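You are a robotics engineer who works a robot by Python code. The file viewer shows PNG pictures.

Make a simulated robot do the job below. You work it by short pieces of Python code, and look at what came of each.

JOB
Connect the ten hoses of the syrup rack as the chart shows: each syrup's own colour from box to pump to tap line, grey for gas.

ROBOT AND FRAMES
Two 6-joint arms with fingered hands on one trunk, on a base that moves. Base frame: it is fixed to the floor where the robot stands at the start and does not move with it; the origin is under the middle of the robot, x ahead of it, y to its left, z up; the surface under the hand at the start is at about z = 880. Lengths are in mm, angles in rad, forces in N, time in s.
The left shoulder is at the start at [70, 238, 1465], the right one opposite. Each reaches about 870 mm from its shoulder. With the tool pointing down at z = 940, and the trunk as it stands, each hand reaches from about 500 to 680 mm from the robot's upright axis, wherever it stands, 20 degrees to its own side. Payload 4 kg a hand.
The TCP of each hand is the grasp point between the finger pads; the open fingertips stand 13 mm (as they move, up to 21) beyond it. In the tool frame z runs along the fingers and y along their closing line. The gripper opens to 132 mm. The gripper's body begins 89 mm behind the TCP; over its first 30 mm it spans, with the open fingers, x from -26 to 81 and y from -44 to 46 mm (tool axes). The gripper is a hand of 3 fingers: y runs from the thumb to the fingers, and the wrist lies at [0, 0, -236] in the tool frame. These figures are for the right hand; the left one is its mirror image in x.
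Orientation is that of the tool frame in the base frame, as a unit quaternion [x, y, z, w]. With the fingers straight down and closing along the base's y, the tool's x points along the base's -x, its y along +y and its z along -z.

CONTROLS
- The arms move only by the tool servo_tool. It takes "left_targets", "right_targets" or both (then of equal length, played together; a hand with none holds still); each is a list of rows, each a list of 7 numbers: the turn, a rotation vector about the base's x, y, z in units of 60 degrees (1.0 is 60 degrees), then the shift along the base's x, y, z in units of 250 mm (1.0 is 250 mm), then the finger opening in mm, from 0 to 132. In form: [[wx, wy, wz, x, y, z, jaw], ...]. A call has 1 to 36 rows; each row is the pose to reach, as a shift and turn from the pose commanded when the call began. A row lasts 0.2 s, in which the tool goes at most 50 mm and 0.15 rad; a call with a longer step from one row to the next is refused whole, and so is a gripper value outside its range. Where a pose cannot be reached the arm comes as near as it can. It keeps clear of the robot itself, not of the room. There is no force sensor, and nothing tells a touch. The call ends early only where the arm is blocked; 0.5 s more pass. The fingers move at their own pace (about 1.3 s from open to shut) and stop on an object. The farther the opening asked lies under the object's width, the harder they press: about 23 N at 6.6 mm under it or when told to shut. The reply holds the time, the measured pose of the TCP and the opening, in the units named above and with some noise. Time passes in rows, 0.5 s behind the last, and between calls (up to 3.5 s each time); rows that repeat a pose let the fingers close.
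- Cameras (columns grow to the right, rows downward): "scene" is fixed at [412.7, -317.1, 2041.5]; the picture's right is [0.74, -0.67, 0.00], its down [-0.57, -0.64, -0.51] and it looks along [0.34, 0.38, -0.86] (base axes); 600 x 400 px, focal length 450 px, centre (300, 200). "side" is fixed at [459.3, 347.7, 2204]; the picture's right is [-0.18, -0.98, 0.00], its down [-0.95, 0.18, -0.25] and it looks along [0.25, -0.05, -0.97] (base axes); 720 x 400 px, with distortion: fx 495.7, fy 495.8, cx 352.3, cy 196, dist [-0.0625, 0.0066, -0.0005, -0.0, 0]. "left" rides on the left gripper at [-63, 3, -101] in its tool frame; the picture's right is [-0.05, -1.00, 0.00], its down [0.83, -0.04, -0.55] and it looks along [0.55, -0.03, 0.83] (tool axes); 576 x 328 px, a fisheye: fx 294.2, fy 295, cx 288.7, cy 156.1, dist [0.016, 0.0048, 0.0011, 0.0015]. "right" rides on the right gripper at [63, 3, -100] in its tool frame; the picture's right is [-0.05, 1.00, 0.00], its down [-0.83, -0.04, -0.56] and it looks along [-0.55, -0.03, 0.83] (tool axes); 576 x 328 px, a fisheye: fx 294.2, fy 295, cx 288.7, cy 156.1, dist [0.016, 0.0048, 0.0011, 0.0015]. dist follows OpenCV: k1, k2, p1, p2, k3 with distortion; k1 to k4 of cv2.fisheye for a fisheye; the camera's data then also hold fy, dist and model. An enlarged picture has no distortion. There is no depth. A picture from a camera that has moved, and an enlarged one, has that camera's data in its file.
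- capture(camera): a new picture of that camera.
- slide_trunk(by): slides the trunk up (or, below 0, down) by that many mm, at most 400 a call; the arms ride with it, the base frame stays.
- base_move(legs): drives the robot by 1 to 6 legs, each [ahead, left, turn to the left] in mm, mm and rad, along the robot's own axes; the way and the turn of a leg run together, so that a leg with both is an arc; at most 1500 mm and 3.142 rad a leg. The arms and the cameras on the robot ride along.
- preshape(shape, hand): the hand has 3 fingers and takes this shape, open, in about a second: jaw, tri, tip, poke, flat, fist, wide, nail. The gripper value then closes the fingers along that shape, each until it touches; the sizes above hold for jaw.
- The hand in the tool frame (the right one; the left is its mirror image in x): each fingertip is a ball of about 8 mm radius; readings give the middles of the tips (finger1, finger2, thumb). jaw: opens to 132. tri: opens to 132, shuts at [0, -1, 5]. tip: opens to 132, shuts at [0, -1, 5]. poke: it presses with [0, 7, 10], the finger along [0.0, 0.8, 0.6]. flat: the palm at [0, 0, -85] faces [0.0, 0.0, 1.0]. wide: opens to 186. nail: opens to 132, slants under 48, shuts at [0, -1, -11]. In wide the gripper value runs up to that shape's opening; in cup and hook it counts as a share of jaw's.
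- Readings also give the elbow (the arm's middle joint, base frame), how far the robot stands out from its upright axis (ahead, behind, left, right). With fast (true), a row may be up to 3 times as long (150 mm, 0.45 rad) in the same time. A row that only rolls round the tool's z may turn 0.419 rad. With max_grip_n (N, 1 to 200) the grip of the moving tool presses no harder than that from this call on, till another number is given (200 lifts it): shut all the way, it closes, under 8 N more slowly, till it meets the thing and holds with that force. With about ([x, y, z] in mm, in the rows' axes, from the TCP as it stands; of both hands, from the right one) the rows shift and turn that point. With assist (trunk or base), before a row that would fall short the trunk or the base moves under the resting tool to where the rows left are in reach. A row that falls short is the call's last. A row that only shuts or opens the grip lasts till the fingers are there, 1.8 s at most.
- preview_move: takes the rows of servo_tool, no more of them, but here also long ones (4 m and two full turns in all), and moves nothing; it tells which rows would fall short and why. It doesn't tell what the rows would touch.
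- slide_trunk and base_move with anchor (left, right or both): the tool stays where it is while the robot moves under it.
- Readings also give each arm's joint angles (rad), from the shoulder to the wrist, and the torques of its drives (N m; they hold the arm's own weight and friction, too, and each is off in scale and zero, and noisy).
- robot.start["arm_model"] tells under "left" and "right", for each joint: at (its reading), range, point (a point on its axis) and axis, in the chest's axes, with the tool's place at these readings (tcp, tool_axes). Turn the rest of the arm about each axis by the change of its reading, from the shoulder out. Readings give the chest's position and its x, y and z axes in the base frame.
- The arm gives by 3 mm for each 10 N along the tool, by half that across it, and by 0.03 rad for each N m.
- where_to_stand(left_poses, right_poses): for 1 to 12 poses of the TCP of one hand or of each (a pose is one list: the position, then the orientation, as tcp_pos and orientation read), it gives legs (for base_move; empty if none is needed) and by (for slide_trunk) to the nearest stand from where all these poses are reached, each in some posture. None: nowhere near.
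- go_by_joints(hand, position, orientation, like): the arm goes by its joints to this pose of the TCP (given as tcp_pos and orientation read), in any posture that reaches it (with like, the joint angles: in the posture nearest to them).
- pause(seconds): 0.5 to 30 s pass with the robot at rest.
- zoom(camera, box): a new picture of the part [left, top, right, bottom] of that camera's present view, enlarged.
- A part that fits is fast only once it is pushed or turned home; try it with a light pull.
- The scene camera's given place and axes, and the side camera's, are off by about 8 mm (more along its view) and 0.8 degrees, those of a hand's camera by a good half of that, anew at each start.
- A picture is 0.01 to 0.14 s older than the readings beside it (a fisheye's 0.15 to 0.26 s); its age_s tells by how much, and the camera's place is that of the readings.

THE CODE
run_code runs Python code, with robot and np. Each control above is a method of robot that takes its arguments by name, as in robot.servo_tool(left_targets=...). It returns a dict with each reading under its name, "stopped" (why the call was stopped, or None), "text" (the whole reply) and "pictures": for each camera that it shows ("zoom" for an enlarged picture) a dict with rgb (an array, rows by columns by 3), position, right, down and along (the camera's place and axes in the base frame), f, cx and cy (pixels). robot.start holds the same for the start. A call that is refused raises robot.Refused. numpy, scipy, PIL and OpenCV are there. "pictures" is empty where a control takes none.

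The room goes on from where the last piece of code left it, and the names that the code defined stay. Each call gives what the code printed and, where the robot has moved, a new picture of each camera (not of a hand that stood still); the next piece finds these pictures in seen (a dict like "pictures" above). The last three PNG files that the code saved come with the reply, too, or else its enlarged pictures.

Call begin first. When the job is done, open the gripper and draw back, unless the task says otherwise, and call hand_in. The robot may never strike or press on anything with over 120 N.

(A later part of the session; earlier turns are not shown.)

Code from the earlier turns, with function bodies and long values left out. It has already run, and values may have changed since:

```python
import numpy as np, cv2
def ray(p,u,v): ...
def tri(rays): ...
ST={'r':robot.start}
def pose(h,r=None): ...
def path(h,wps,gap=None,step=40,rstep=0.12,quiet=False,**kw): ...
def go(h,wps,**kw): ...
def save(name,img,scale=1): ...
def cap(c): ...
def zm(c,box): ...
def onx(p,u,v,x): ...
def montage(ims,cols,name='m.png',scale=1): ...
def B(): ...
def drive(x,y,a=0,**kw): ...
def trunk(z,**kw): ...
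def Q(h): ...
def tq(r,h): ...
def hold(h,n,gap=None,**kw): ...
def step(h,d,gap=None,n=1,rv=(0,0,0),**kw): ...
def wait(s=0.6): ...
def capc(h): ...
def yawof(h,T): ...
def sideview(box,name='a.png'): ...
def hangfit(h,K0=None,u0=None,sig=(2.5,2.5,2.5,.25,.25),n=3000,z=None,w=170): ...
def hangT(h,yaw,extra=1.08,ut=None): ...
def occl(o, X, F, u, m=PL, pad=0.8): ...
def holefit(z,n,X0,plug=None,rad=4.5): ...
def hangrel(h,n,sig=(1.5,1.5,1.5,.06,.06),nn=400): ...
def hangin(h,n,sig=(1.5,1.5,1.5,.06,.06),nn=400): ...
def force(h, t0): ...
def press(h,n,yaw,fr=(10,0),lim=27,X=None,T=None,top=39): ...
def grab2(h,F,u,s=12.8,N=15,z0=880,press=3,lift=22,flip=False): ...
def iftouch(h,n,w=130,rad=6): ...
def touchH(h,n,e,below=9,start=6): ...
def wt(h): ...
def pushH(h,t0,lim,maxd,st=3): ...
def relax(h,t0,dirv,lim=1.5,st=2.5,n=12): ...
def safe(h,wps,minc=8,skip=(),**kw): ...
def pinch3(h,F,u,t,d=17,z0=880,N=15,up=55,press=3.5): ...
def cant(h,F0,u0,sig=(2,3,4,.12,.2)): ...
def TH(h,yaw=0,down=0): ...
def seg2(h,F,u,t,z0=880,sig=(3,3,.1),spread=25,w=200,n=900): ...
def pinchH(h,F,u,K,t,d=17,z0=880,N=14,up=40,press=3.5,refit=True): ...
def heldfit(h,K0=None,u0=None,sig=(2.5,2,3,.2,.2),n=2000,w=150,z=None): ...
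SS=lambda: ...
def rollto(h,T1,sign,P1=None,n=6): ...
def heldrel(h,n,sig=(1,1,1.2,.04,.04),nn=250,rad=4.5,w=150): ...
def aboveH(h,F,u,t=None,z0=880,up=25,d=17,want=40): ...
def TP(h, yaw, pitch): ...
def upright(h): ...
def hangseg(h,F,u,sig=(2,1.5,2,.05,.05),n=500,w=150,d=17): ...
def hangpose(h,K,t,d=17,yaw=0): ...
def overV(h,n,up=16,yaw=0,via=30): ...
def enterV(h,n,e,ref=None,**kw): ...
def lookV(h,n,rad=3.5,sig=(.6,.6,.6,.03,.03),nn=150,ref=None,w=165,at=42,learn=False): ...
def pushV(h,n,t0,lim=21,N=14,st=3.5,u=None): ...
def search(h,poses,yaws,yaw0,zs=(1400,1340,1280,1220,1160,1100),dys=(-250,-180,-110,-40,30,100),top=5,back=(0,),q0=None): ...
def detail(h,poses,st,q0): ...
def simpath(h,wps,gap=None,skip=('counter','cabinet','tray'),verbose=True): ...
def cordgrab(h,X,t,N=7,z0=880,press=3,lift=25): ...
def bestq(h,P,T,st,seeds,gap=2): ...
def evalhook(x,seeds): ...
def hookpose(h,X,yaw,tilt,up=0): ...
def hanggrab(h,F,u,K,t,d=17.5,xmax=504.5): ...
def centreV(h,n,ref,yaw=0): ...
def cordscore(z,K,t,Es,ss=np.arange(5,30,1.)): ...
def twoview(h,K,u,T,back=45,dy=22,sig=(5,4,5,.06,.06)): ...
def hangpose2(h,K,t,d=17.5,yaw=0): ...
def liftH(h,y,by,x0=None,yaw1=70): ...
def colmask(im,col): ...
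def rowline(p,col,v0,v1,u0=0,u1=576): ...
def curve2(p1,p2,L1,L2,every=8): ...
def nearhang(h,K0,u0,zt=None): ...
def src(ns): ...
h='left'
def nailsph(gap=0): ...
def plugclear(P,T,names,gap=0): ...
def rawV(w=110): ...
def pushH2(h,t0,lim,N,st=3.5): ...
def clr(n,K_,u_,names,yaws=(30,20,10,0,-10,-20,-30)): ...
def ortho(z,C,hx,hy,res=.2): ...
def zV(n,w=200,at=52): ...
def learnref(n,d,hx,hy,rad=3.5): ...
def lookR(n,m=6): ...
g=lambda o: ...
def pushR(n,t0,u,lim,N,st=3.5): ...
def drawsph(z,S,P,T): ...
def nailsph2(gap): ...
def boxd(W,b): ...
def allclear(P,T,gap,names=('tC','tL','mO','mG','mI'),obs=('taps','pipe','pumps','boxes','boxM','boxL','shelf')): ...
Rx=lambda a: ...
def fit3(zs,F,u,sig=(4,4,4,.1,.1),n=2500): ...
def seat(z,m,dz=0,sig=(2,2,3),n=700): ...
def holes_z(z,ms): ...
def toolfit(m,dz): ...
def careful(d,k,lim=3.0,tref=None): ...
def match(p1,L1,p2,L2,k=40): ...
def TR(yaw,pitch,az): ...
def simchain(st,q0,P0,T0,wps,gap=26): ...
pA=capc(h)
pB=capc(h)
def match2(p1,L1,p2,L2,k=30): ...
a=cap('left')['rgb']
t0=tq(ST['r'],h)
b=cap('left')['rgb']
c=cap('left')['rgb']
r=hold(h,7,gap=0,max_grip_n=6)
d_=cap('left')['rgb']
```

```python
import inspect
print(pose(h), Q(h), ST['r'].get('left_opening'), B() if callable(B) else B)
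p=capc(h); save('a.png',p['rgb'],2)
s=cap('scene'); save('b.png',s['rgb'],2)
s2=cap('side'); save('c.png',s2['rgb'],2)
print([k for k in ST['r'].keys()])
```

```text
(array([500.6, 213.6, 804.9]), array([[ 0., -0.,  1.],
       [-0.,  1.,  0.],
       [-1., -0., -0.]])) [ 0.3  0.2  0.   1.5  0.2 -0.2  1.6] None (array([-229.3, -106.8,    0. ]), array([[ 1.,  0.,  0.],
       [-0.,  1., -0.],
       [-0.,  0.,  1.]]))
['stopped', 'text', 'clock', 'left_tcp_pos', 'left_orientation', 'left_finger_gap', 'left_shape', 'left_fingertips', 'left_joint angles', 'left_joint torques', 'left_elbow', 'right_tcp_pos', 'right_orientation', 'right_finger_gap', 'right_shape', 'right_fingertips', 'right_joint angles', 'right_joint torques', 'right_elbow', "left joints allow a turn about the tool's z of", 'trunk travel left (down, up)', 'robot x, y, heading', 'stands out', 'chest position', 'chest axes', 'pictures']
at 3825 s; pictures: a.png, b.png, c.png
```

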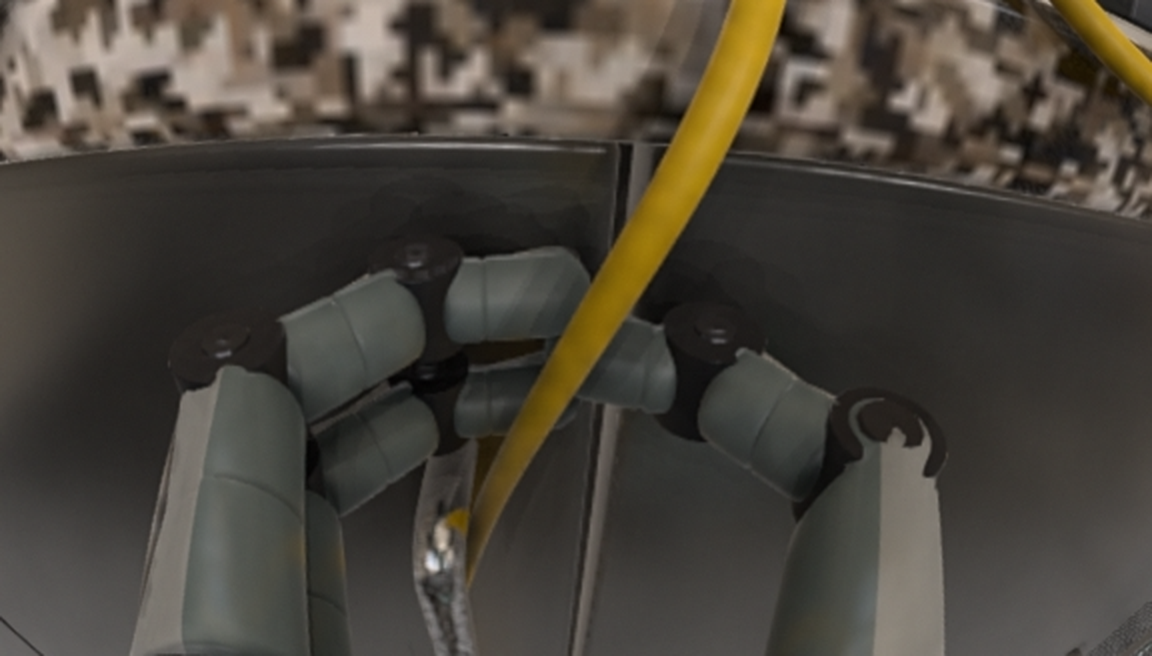

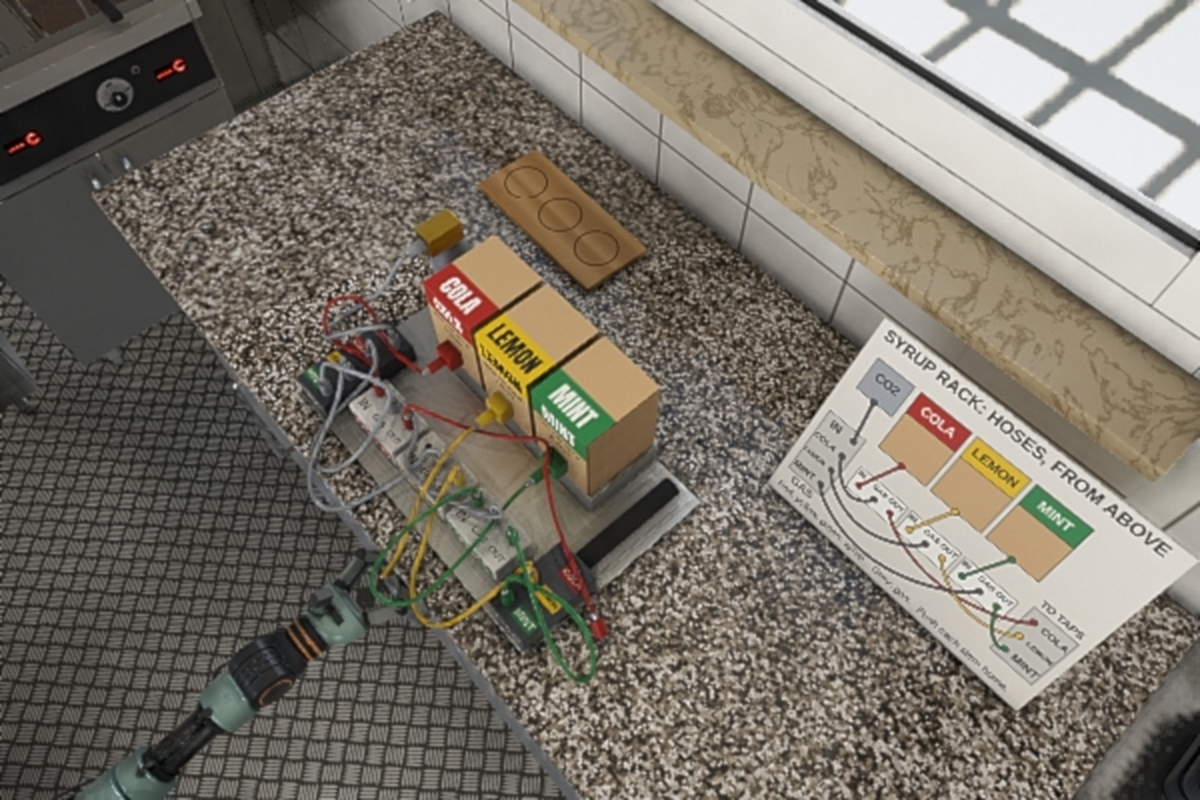

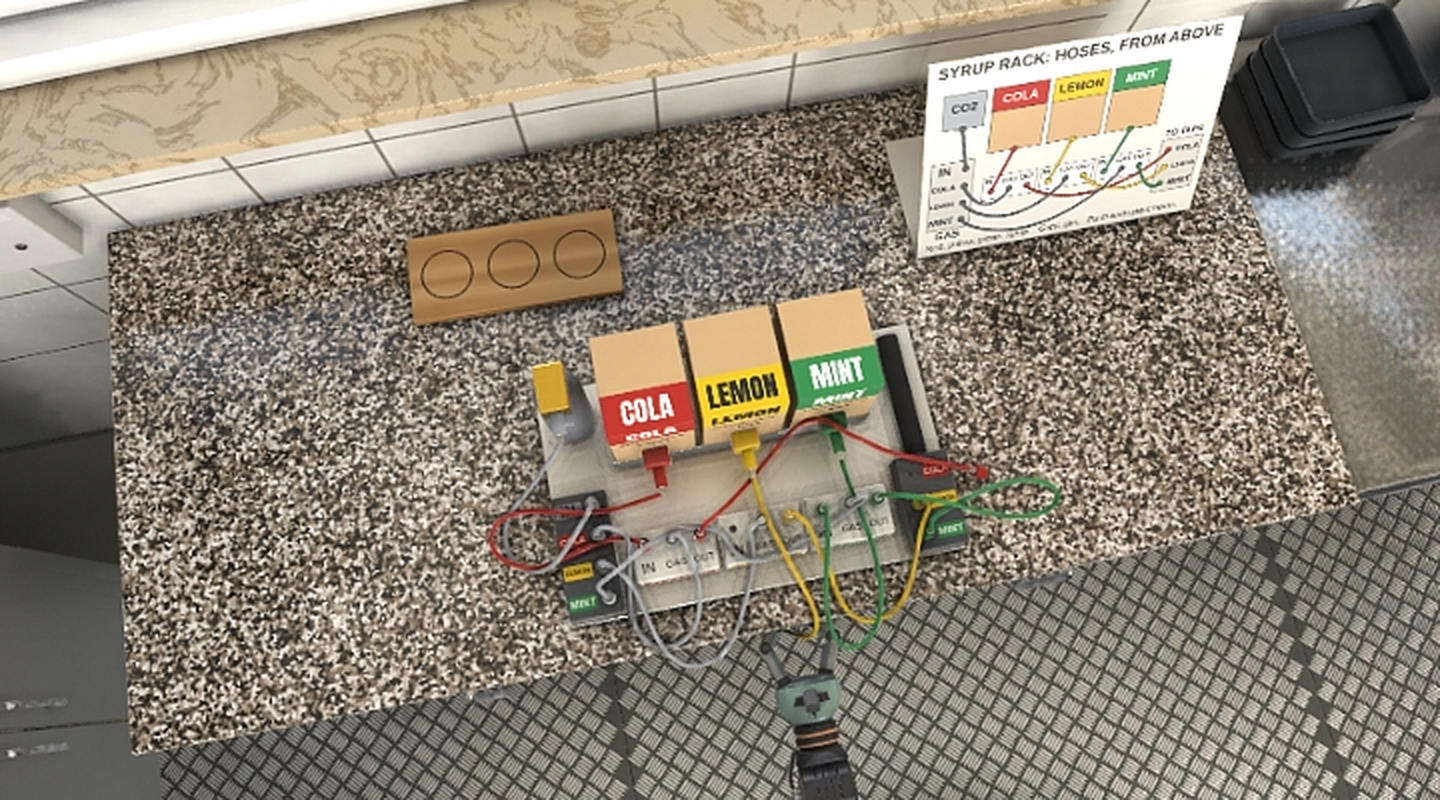

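```python
tA=tq(ST['r'],h)
ims=[]
for d in [(-20,-10,0),(-20,-10,0),(-20,-4,0),(-20,0,10)]:
    step(h,d,n=3); f=force(h,tA); print(f,pose(h)[0]); ims.append(cap('left')['rgb'])
montage(ims,2,'a.png')
sideview([330,190,480,360],'b.png')
```

```text
[ 3.5 -1.3  0.4] [479.9 204.5 805. ]
[3.  1.2 0.8] [460.2 193.2 806. ]
[10.9  0.1  0.4] [440.3 187.9 804.4]
[12.2 -0.9  0.9] [419.8 191.6 814.2]
at 3833 s; pictures: scene, left, side, a.png, b.png
```

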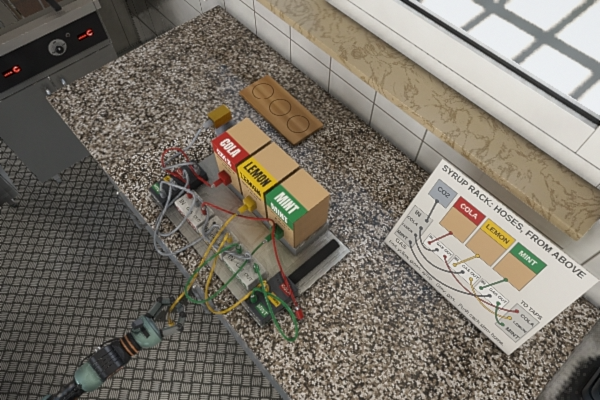

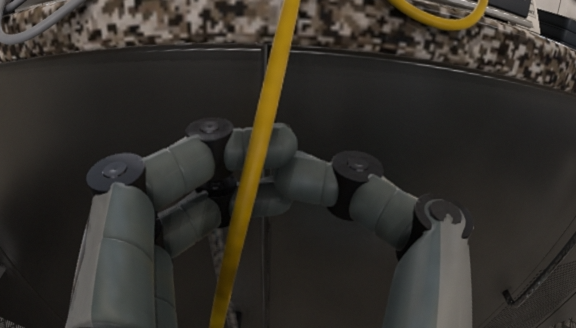

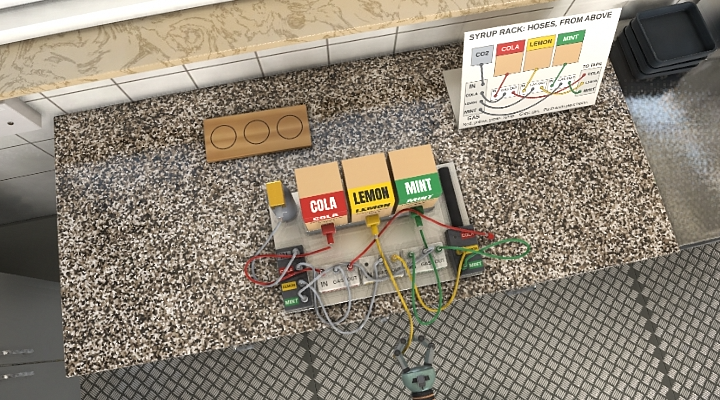

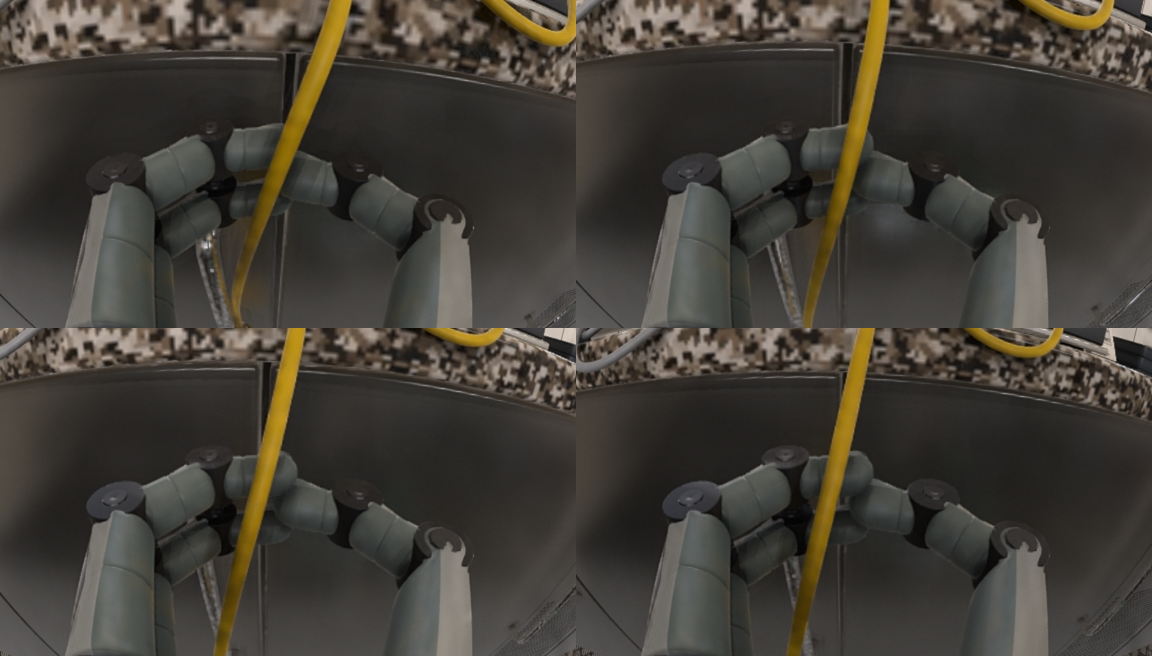

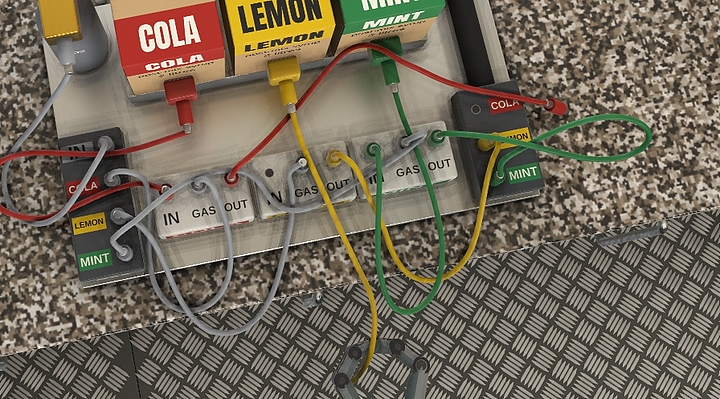

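```python
z=zm('scene',[120,280,240,400]); save('a.png',z['pictures']['zoom']['rgb'] if 'pictures' in z else z['rgb'])
sideview([370,310,470,400],'b.png')
```

```text
at 3836 s; pictures: a.png, b.png
```

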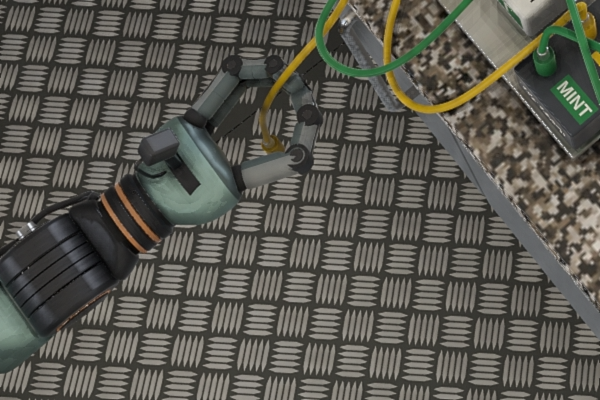

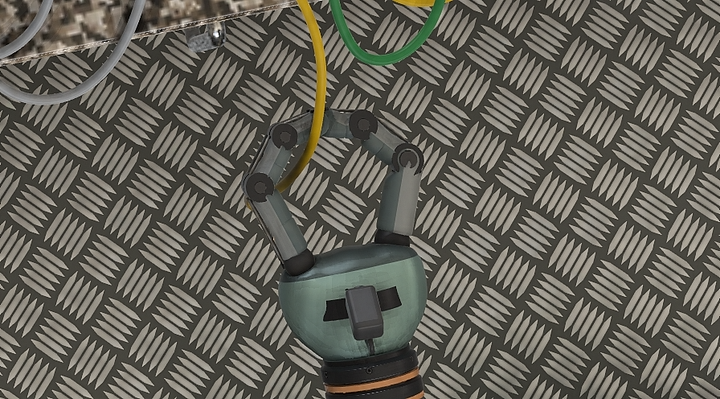

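```python
tA=tq(ST['r'],h)
ims=[]
for d in [(0,30,0),(5,30,0),(5,30,0),(10,25,0)]:
    step(h,d,n=3); f=force(h,tA); print(f,pose(h)[0]); ims.append(cap('left')['rgb'])
montage(ims,2,'a.png')
sideview([300,190,480,400],'b.png')
z=zm('scene',[90,230,240,380]); save('c.png',z['pictures']['zoom']['rgb'] if 'pictures' in z else z['rgb'])
```

```text
[ 1.4 -3.  -0.4] [418.3 221.3 814.9]
[ 5.6 -6.3 -1.9] [424.3 249.9 816.1]
[ 7.2 -9.  -3.6] [429.3 278.7 814.3]
[  5.2 -10.1  -4.4] [441.  304.6 814.1]
at 3847 s; pictures: scene, left, side, a.png, b.png, c.png
```

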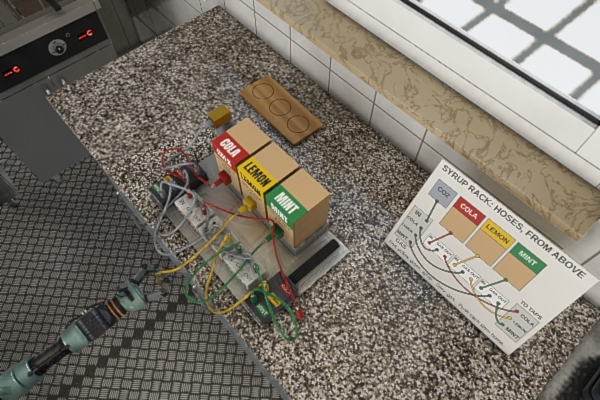

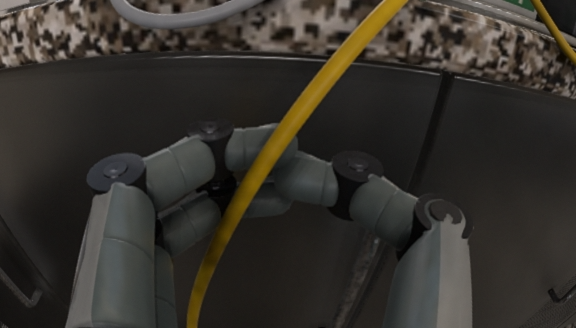

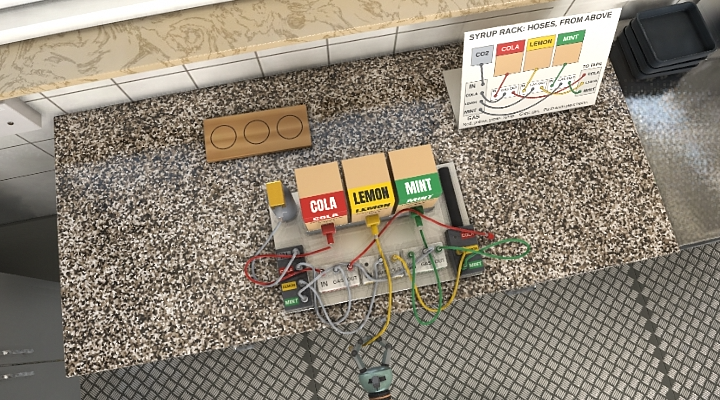

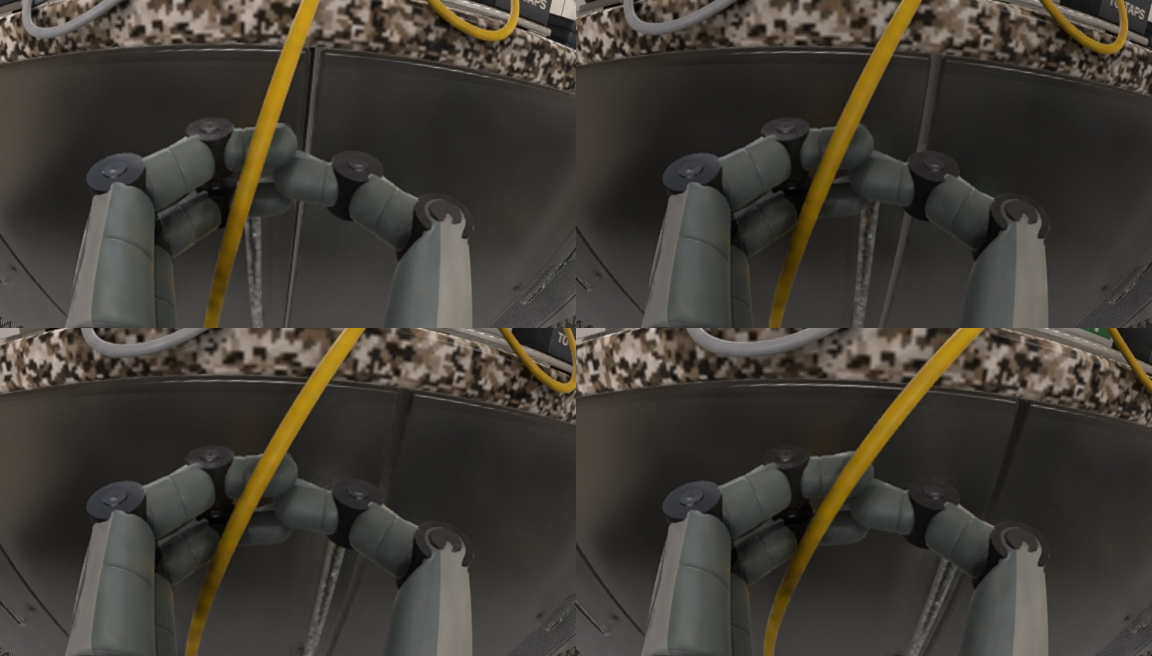

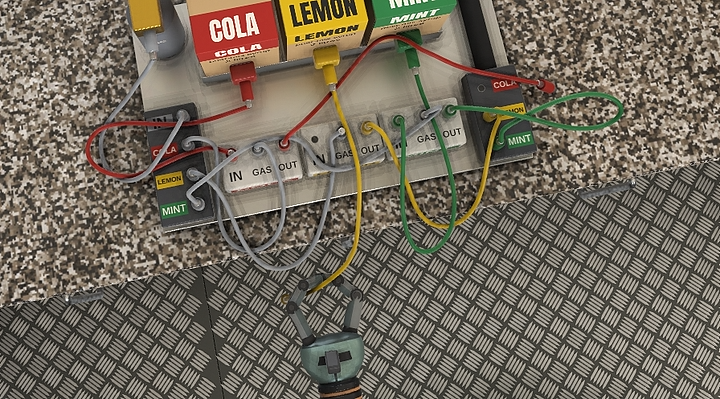

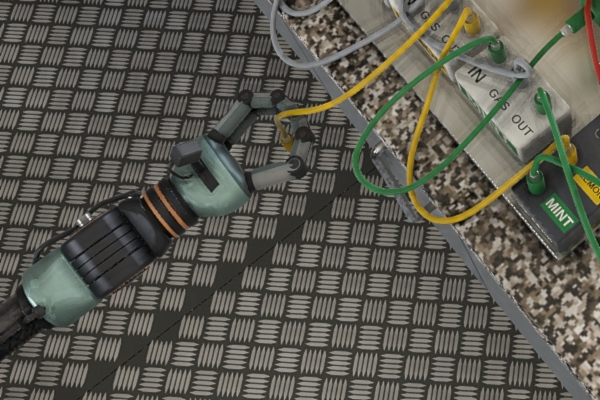

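```python
tA=tq(ST['r'],h)
ims=[]
for d in [(12,20,-3),(20,5,-5),(20,0,-3)]:
    step(h,d,n=3); f=force(h,tA); print(f,pose(h)[0]); ims.append(cap('left')['rgb'])
montage(ims,2,'a.png')
sideview([300,190,480,400],'b.png')
z=zm('scene',[90,210,240,360]); save('c.png',z['pictures']['zoom']['rgb'] if 'pictures' in z else z['rgb'])
```

```text
[-1.4 -0.9 -0.5] [451.9 323.9 809.9]
[-3.8 -0.4 -0.2] [474.1 329.1 807.2]
[-2.3  0.5 -0.5] [492.3 329.7 803.1]
at 3855 s; pictures: scene, left, side, a.png, b.png, c.png
```

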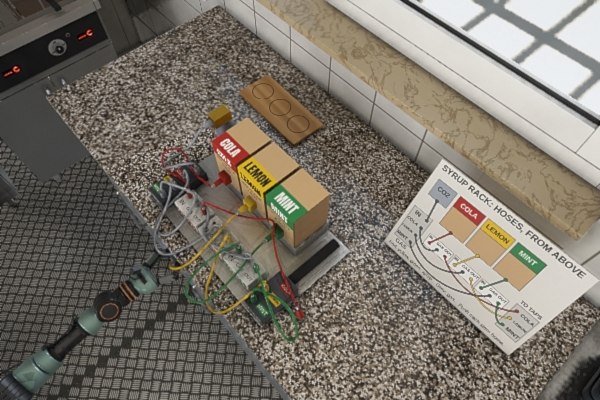

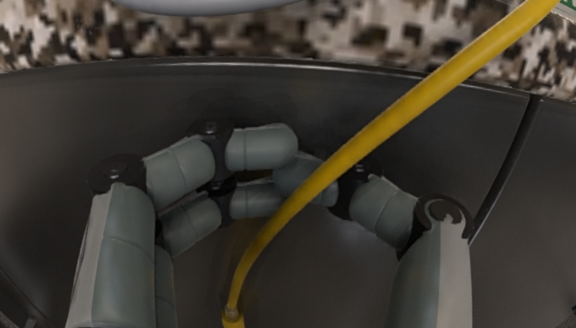

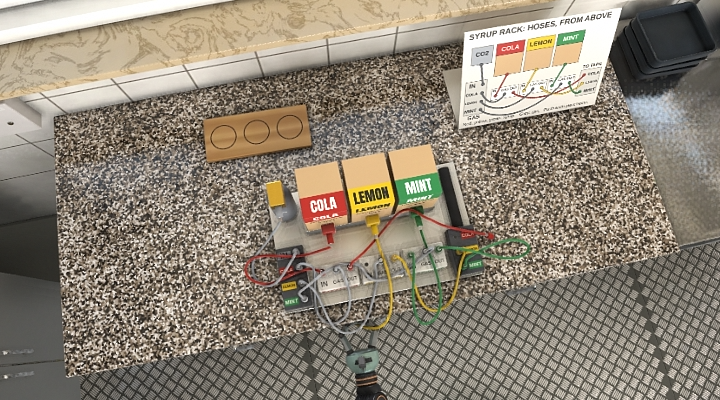

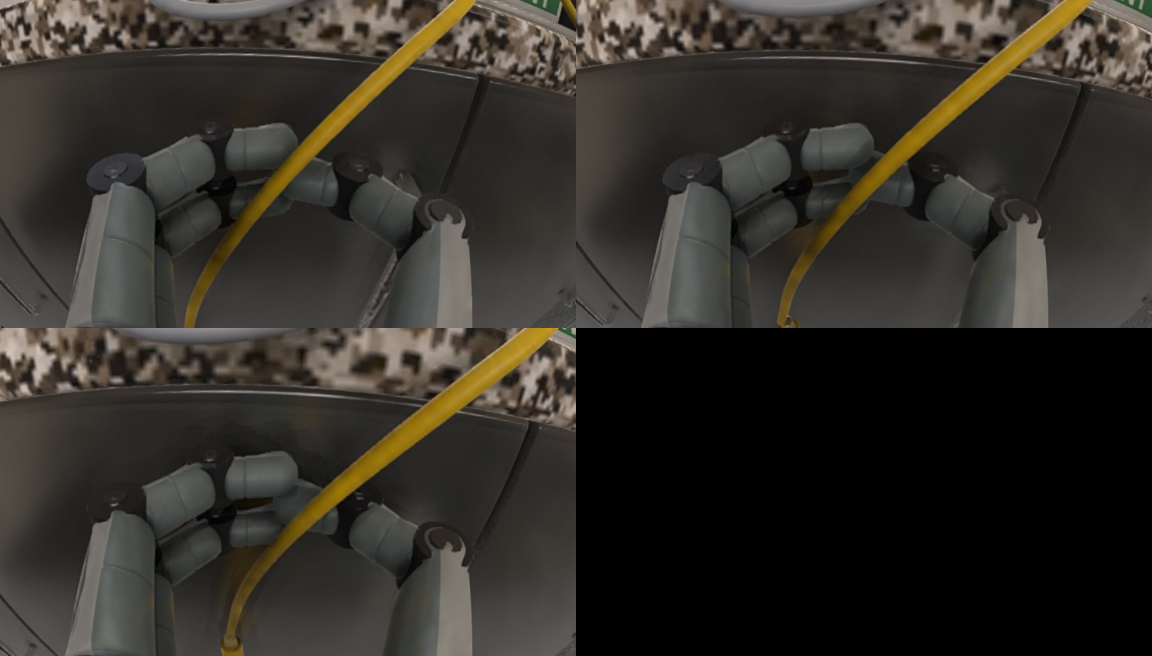

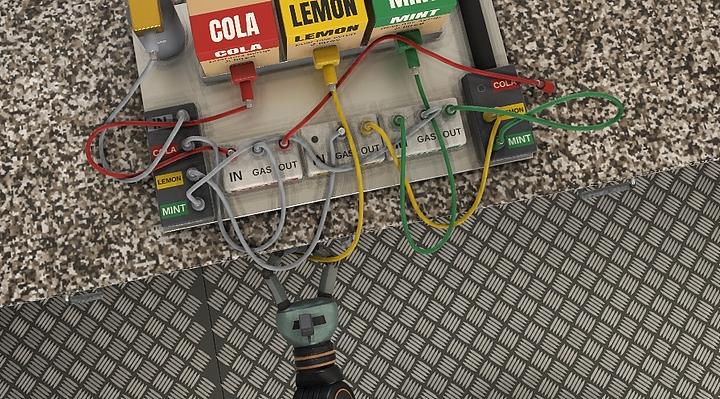

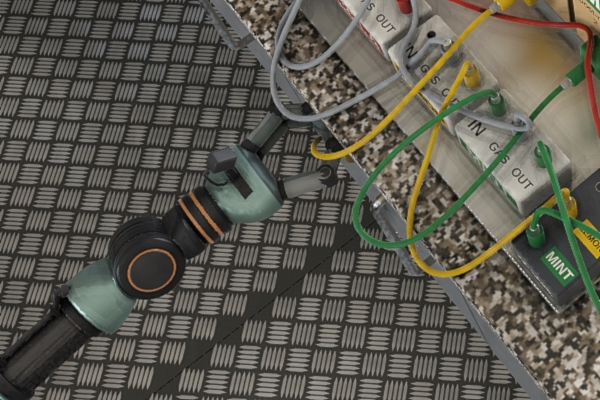

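```python
ims=[]
step(h,(-8,0,0),n=2)
for g in (25,45,80):
    hold(h,3,gap=g); ims.append(cap('left')['rgb'])
wait(1.0); ims.append(cap('left')['rgb'])
montage(ims,2,'a.png'); print(pose(h)[0])
```

```text
[484.4 331.4 805.8]
at 3865 s; pictures: scene, left, side, a.png
```

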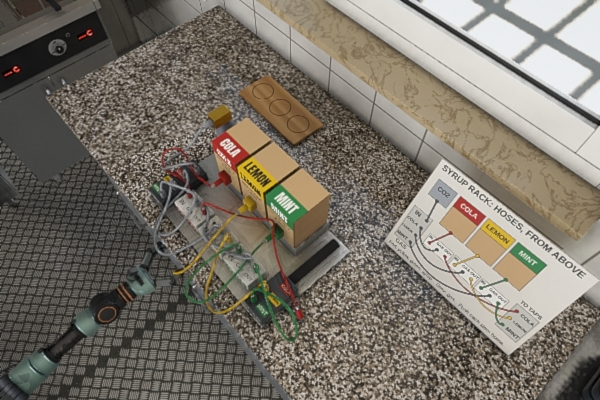

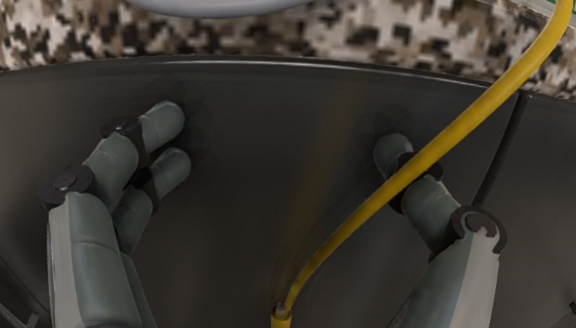

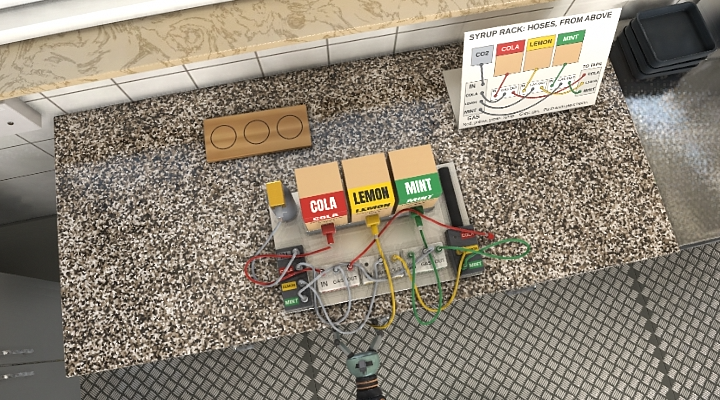

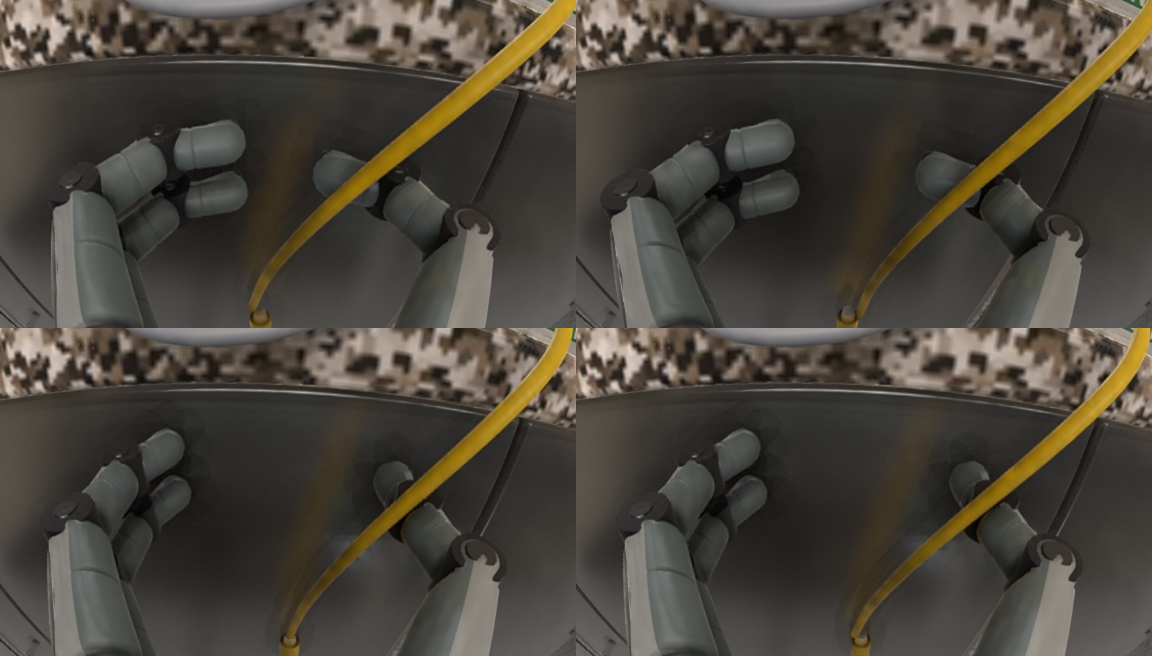

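```python
ims=[]
for d in [(-3,-12,0),(-10,-10,0),(-25,-3,0),(-30,0,0)]:
    step(h,d,n=3); ims.append(cap('left')['rgb'])
montage(ims,2,'a.png'); print(pose(h)[0])
```

```text
[416.5 305.2 802.3]
at 3872 s; pictures: scene, left, side, a.png
```

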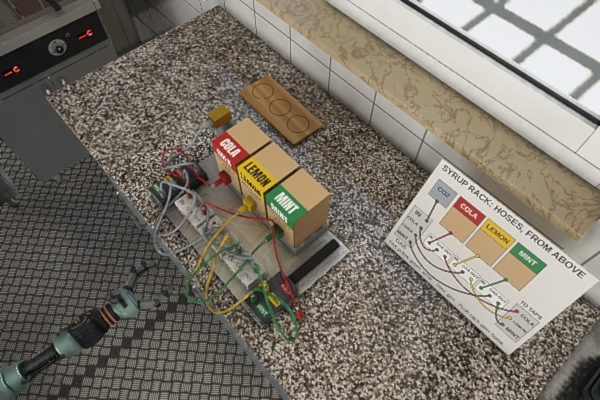

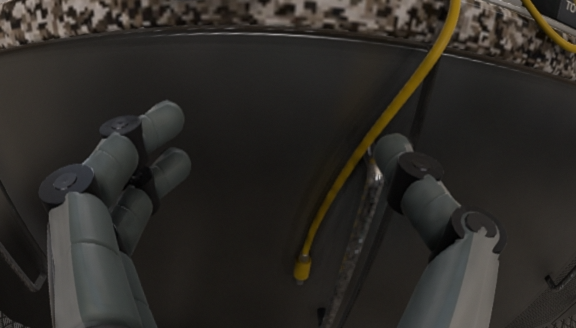

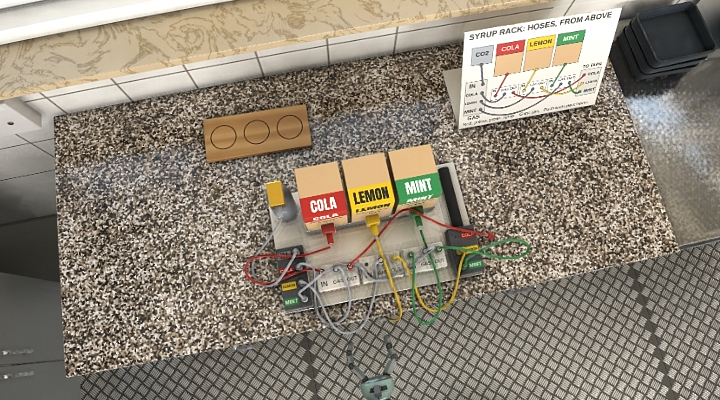

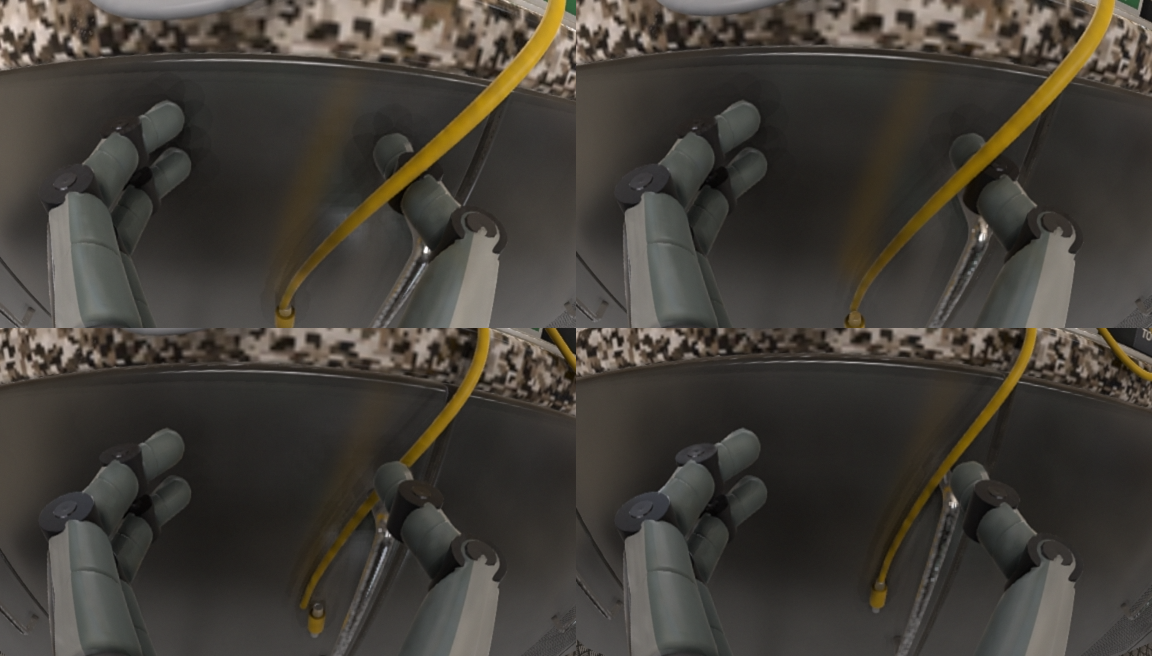

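```python
p1=capc(h); save('a.png',p1['rgb'],2)
for (u_,v_) in [(303,256),(300,285),(375,180),(335,310)]:
    print(onx(p1,u_,v_,495),onx(p1,u_,v_,468))
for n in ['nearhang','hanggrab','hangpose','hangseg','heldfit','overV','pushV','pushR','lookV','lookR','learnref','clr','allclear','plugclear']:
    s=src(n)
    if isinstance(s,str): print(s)
```

```text
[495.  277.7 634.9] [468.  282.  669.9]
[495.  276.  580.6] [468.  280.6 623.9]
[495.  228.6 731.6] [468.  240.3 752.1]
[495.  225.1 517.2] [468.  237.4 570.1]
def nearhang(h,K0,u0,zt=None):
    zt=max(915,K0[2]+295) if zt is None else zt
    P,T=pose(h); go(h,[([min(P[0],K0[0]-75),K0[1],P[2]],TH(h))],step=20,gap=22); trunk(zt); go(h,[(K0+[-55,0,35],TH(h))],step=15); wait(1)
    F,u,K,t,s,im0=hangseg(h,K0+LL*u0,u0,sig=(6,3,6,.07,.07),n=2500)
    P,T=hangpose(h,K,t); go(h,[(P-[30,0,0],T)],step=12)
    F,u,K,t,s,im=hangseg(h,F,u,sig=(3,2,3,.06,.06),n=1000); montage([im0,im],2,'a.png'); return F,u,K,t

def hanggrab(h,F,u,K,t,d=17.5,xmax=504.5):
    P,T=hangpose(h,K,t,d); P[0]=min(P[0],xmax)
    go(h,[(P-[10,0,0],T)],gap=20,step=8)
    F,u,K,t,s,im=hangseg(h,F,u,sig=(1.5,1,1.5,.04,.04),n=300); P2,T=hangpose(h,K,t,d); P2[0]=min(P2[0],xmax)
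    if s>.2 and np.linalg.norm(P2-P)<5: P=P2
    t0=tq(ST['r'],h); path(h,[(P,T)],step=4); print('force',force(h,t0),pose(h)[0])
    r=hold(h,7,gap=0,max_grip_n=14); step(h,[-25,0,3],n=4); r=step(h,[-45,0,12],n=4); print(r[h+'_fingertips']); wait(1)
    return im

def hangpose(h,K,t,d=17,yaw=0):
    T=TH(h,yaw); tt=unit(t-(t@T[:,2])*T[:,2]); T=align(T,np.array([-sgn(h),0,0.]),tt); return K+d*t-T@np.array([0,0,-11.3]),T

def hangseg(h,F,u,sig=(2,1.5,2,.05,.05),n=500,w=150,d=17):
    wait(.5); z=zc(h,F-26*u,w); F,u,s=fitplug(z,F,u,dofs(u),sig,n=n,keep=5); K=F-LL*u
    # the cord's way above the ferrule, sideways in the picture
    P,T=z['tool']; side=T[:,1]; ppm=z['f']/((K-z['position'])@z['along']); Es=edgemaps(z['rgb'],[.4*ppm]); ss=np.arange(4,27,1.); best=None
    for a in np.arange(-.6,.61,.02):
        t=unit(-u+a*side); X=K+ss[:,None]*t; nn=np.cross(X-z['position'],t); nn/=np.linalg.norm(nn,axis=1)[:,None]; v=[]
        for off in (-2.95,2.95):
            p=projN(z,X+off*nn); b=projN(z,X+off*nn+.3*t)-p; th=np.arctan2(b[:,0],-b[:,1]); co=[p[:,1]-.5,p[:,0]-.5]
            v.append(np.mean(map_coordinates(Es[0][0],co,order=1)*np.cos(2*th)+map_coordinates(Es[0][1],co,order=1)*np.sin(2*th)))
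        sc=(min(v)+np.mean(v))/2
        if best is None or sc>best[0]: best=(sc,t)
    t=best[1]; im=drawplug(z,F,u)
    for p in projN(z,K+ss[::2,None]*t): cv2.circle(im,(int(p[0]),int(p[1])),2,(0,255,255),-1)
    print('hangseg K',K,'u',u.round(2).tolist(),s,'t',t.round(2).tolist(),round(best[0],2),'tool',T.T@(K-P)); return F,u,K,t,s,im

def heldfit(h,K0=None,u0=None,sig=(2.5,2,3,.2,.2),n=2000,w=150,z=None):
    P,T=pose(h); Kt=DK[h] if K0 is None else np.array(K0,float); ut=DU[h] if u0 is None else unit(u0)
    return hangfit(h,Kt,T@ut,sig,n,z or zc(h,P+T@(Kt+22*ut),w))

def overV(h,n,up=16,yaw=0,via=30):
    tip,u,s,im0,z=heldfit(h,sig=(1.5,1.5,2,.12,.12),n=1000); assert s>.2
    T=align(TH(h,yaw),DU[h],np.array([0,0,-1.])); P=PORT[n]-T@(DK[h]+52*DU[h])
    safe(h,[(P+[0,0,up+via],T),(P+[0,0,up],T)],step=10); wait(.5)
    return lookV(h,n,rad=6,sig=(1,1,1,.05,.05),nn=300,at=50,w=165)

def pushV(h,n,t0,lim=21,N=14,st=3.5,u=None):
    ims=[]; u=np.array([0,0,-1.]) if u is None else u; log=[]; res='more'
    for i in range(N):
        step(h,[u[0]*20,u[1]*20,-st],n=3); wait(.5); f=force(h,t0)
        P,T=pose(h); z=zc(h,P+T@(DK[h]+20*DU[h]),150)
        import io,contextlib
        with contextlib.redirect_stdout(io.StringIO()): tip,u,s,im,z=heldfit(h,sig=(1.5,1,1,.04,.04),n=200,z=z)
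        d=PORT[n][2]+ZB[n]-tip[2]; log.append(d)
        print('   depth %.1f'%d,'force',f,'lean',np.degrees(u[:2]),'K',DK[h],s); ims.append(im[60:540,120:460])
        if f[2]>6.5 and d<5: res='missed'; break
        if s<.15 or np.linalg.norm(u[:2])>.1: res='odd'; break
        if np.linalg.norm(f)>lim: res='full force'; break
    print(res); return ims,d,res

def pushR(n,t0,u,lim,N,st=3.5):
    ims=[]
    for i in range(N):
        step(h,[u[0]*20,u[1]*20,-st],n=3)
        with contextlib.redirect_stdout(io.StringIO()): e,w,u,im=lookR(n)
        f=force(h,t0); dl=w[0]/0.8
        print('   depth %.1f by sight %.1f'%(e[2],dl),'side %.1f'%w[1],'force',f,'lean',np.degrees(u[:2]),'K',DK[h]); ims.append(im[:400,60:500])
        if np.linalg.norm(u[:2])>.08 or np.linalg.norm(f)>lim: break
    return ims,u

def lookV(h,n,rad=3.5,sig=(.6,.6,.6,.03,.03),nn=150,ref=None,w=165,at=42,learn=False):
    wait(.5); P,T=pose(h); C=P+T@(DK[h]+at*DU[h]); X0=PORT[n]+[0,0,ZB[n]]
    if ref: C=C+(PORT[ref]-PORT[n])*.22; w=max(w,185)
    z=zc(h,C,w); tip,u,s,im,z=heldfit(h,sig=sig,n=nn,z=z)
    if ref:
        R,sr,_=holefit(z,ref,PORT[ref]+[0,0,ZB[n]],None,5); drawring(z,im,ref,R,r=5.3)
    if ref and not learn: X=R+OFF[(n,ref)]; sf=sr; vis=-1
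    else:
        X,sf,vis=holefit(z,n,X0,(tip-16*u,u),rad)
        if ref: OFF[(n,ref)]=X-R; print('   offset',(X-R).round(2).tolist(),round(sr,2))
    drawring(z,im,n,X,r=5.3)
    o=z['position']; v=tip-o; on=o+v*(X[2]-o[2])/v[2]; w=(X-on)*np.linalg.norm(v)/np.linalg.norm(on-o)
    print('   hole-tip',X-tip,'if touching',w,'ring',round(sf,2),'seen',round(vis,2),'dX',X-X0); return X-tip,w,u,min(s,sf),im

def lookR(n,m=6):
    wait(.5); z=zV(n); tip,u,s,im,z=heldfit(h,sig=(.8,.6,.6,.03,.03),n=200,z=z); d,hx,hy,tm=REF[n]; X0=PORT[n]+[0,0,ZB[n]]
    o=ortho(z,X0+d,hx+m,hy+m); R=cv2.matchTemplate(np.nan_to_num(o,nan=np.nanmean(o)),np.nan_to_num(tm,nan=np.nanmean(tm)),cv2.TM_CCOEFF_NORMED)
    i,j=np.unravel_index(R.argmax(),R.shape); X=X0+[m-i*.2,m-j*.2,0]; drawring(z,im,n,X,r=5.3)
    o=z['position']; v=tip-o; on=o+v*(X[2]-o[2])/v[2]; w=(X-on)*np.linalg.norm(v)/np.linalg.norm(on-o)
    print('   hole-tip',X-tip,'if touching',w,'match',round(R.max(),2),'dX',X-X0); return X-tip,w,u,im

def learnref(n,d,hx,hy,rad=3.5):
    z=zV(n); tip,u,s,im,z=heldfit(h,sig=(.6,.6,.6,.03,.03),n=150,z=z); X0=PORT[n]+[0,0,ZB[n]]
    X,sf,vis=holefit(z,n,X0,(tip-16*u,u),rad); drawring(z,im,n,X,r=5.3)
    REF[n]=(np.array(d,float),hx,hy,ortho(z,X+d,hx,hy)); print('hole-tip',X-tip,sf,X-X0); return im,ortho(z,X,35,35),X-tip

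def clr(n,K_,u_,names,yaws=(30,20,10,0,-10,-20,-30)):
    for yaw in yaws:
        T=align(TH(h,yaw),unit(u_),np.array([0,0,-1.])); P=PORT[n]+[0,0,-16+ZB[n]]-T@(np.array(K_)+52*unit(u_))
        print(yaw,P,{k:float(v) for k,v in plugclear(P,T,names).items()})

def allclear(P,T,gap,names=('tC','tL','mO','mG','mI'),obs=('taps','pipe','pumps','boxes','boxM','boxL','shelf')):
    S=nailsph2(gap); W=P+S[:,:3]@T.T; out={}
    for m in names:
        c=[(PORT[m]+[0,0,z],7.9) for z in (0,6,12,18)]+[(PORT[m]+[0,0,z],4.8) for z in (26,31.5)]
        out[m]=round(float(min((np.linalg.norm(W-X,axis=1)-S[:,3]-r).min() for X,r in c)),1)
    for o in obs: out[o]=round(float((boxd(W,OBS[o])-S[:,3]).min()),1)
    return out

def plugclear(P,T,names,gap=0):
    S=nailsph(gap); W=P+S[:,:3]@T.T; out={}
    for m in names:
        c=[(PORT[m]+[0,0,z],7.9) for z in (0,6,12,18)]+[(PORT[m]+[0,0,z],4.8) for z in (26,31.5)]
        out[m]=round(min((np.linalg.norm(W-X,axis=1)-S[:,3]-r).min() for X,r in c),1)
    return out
at 3872 s; pictures: a.png
```

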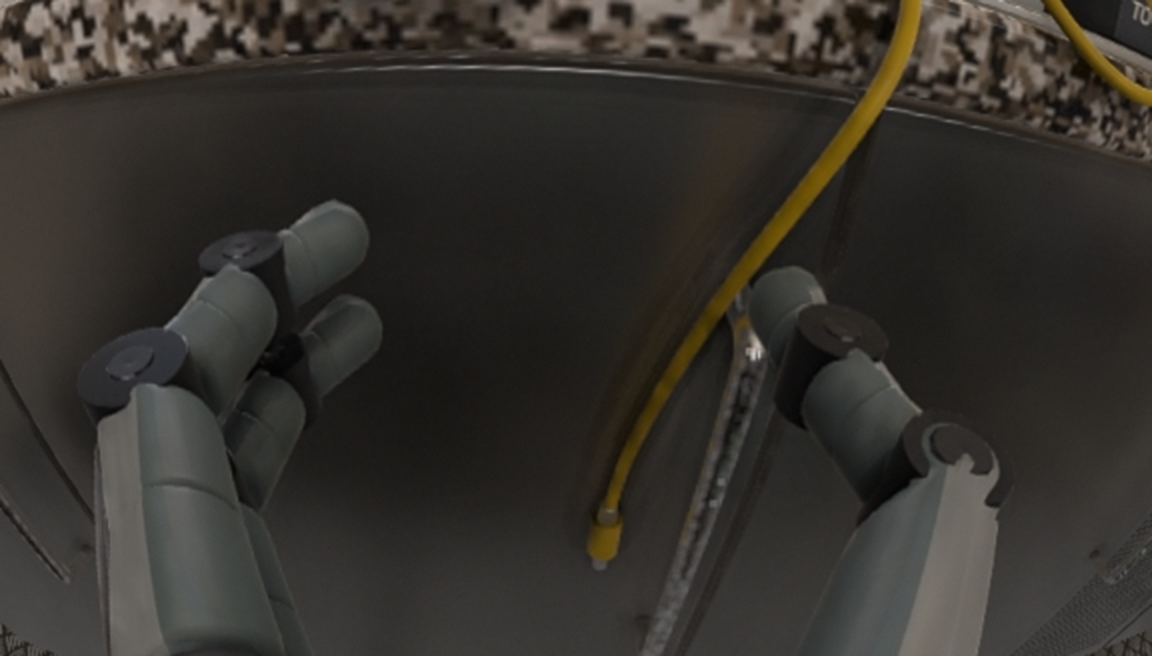

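```python
go(h,[([370,215,800],TH(h))],step=15)
drive(-235,8,0)
print(pose(h)[0])
trunk(935)
print(pose(h)[0])
go(h,[([430,290,675],TH(h))],step=15,gap=60); wait(1)
p2=capc(h); save('a.png',p2['rgb'],2)
for g in (0,14,20,48,80,132):
    try:
        S=nailsph2(g); print(g); print(S[S[:,1]<0].round(0).tolist())
    except Exception as e: print(g,e)
```

```text
base [-240.0, 7.9, -0.01] None
[365.  327.8 801.6]
[365.5 328.5 680.9]
0
[[0.0, -8.0, -11.0, 9.0], [0.0, -15.0, -12.0, 10.0], [0.0, -22.0, -14.0, 10.0], [0.0, -28.0, -17.0, 10.0], [0.0, -34.0, -20.0, 11.0], [0.0, -43.0, -32.0, 11.0], [0.0, -50.0, -45.0, 13.0], [0.0, -48.0, -55.0, 12.0], [0.0, -46.0, -65.0, 12.0], [0.0, -43.0, -75.0, 12.0], [0.0, -40.0, -85.0, 13.0], [-0.0, -20.0, -112.0, 29.0]]
14
[[0.0, -15.0, -11.0, 9.0], [0.0, -22.0, -12.0, 10.0], [0.0, -28.0, -14.0, 10.0], [0.0, -34.0, -17.0, 10.0], [0.0, -40.0, -20.0, 11.0], [0.0, -48.0, -32.0, 11.0], [0.0, -54.0, -45.0, 13.0], [0.0, -51.0, -55.0, 12.0], [0.0, -48.0, -65.0, 12.0], [0.0, -43.0, -75.0, 12.0], [0.0, -40.0, -85.0, 13.0], [-0.0, -20.0, -112.0, 29.0]]
20
[[0.0, -18.0, -11.0, 9.0], [0.0, -25.0, -12.0, 10.0], [0.0, -31.0, -14.0, 10.0], [0.0, -36.0, -17.0, 10.0], [0.0, -42.0, -20.0, 11.0], [0.0, -50.0, -32.0, 11.0], [0.0, -55.0, -45.0, 13.0], [0.0, -52.0, -55.0, 12.0], [0.0, -49.0, -65.0, 12.0], [0.0, -43.0, -75.0, 12.0], [0.0, -40.0, -85.0, 13.0], [-0.0, -20.0, -112.0, 29.0]]
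48
[[0.0, -32.0, -11.0, 9.0], [0.0, -38.0, -12.0, 10.0], [0.0, -44.0, -14.0, 10.0], [0.0, -48.0, -17.0, 10.0], [0.0, -53.0, -20.0, 11.0], [0.0, -59.0, -32.0, 11.0], [0.0, -62.0, -45.0, 13.0], [0.0, -58.0, -55.0, 12.0], [0.0, -52.0, -65.0, 12.0], [0.0, -43.0, -75.0, 12.0], [0.0, -40.0, -85.0, 13.0], [-0.0, -20.0, -112.0, 29.0]]
80
[[0.0, -48.0, -11.0, 9.0], [0.0, -53.0, -12.0, 10.0], [0.0, -58.0, -14.0, 10.0], [0.0, -62.0, -17.0, 10.0], [0.0, -66.0, -20.0, 11.0], [0.0, -69.0, -32.0, 11.0], [0.0, -71.0, -45.0, 13.0], [0.0, -64.0, -55.0, 12.0], [0.0, -56.0, -65.0, 12.0], [0.0, -43.0, -75.0, 12.0], [0.0, -40.0, -85.0, 13.0], [-0.0, -20.0, -112.0, 29.0]]
132
[[0.0, -74.0, -11.0, 9.0], [0.0, -78.0, -12.0, 10.0], [0.0, -81.0, -14.0, 10.0], [0.0, -83.0, -17.0, 10.0], [0.0, -87.0, -20.0, 11.0], [0.0, -87.0, -32.0, 11.0], [0.0, -84.0, -45.0, 13.0], [0.0, -74.0, -55.0, 12.0], [0.0, -63.0, -65.0, 12.0], [0.0, -43.0, -75.0, 12.0], [0.0, -40.0, -85.0, 13.0], [-0.0, -20.0, -112.0, 29.0]]
at 3880 s; pictures: scene, right, left, side, a.png
```

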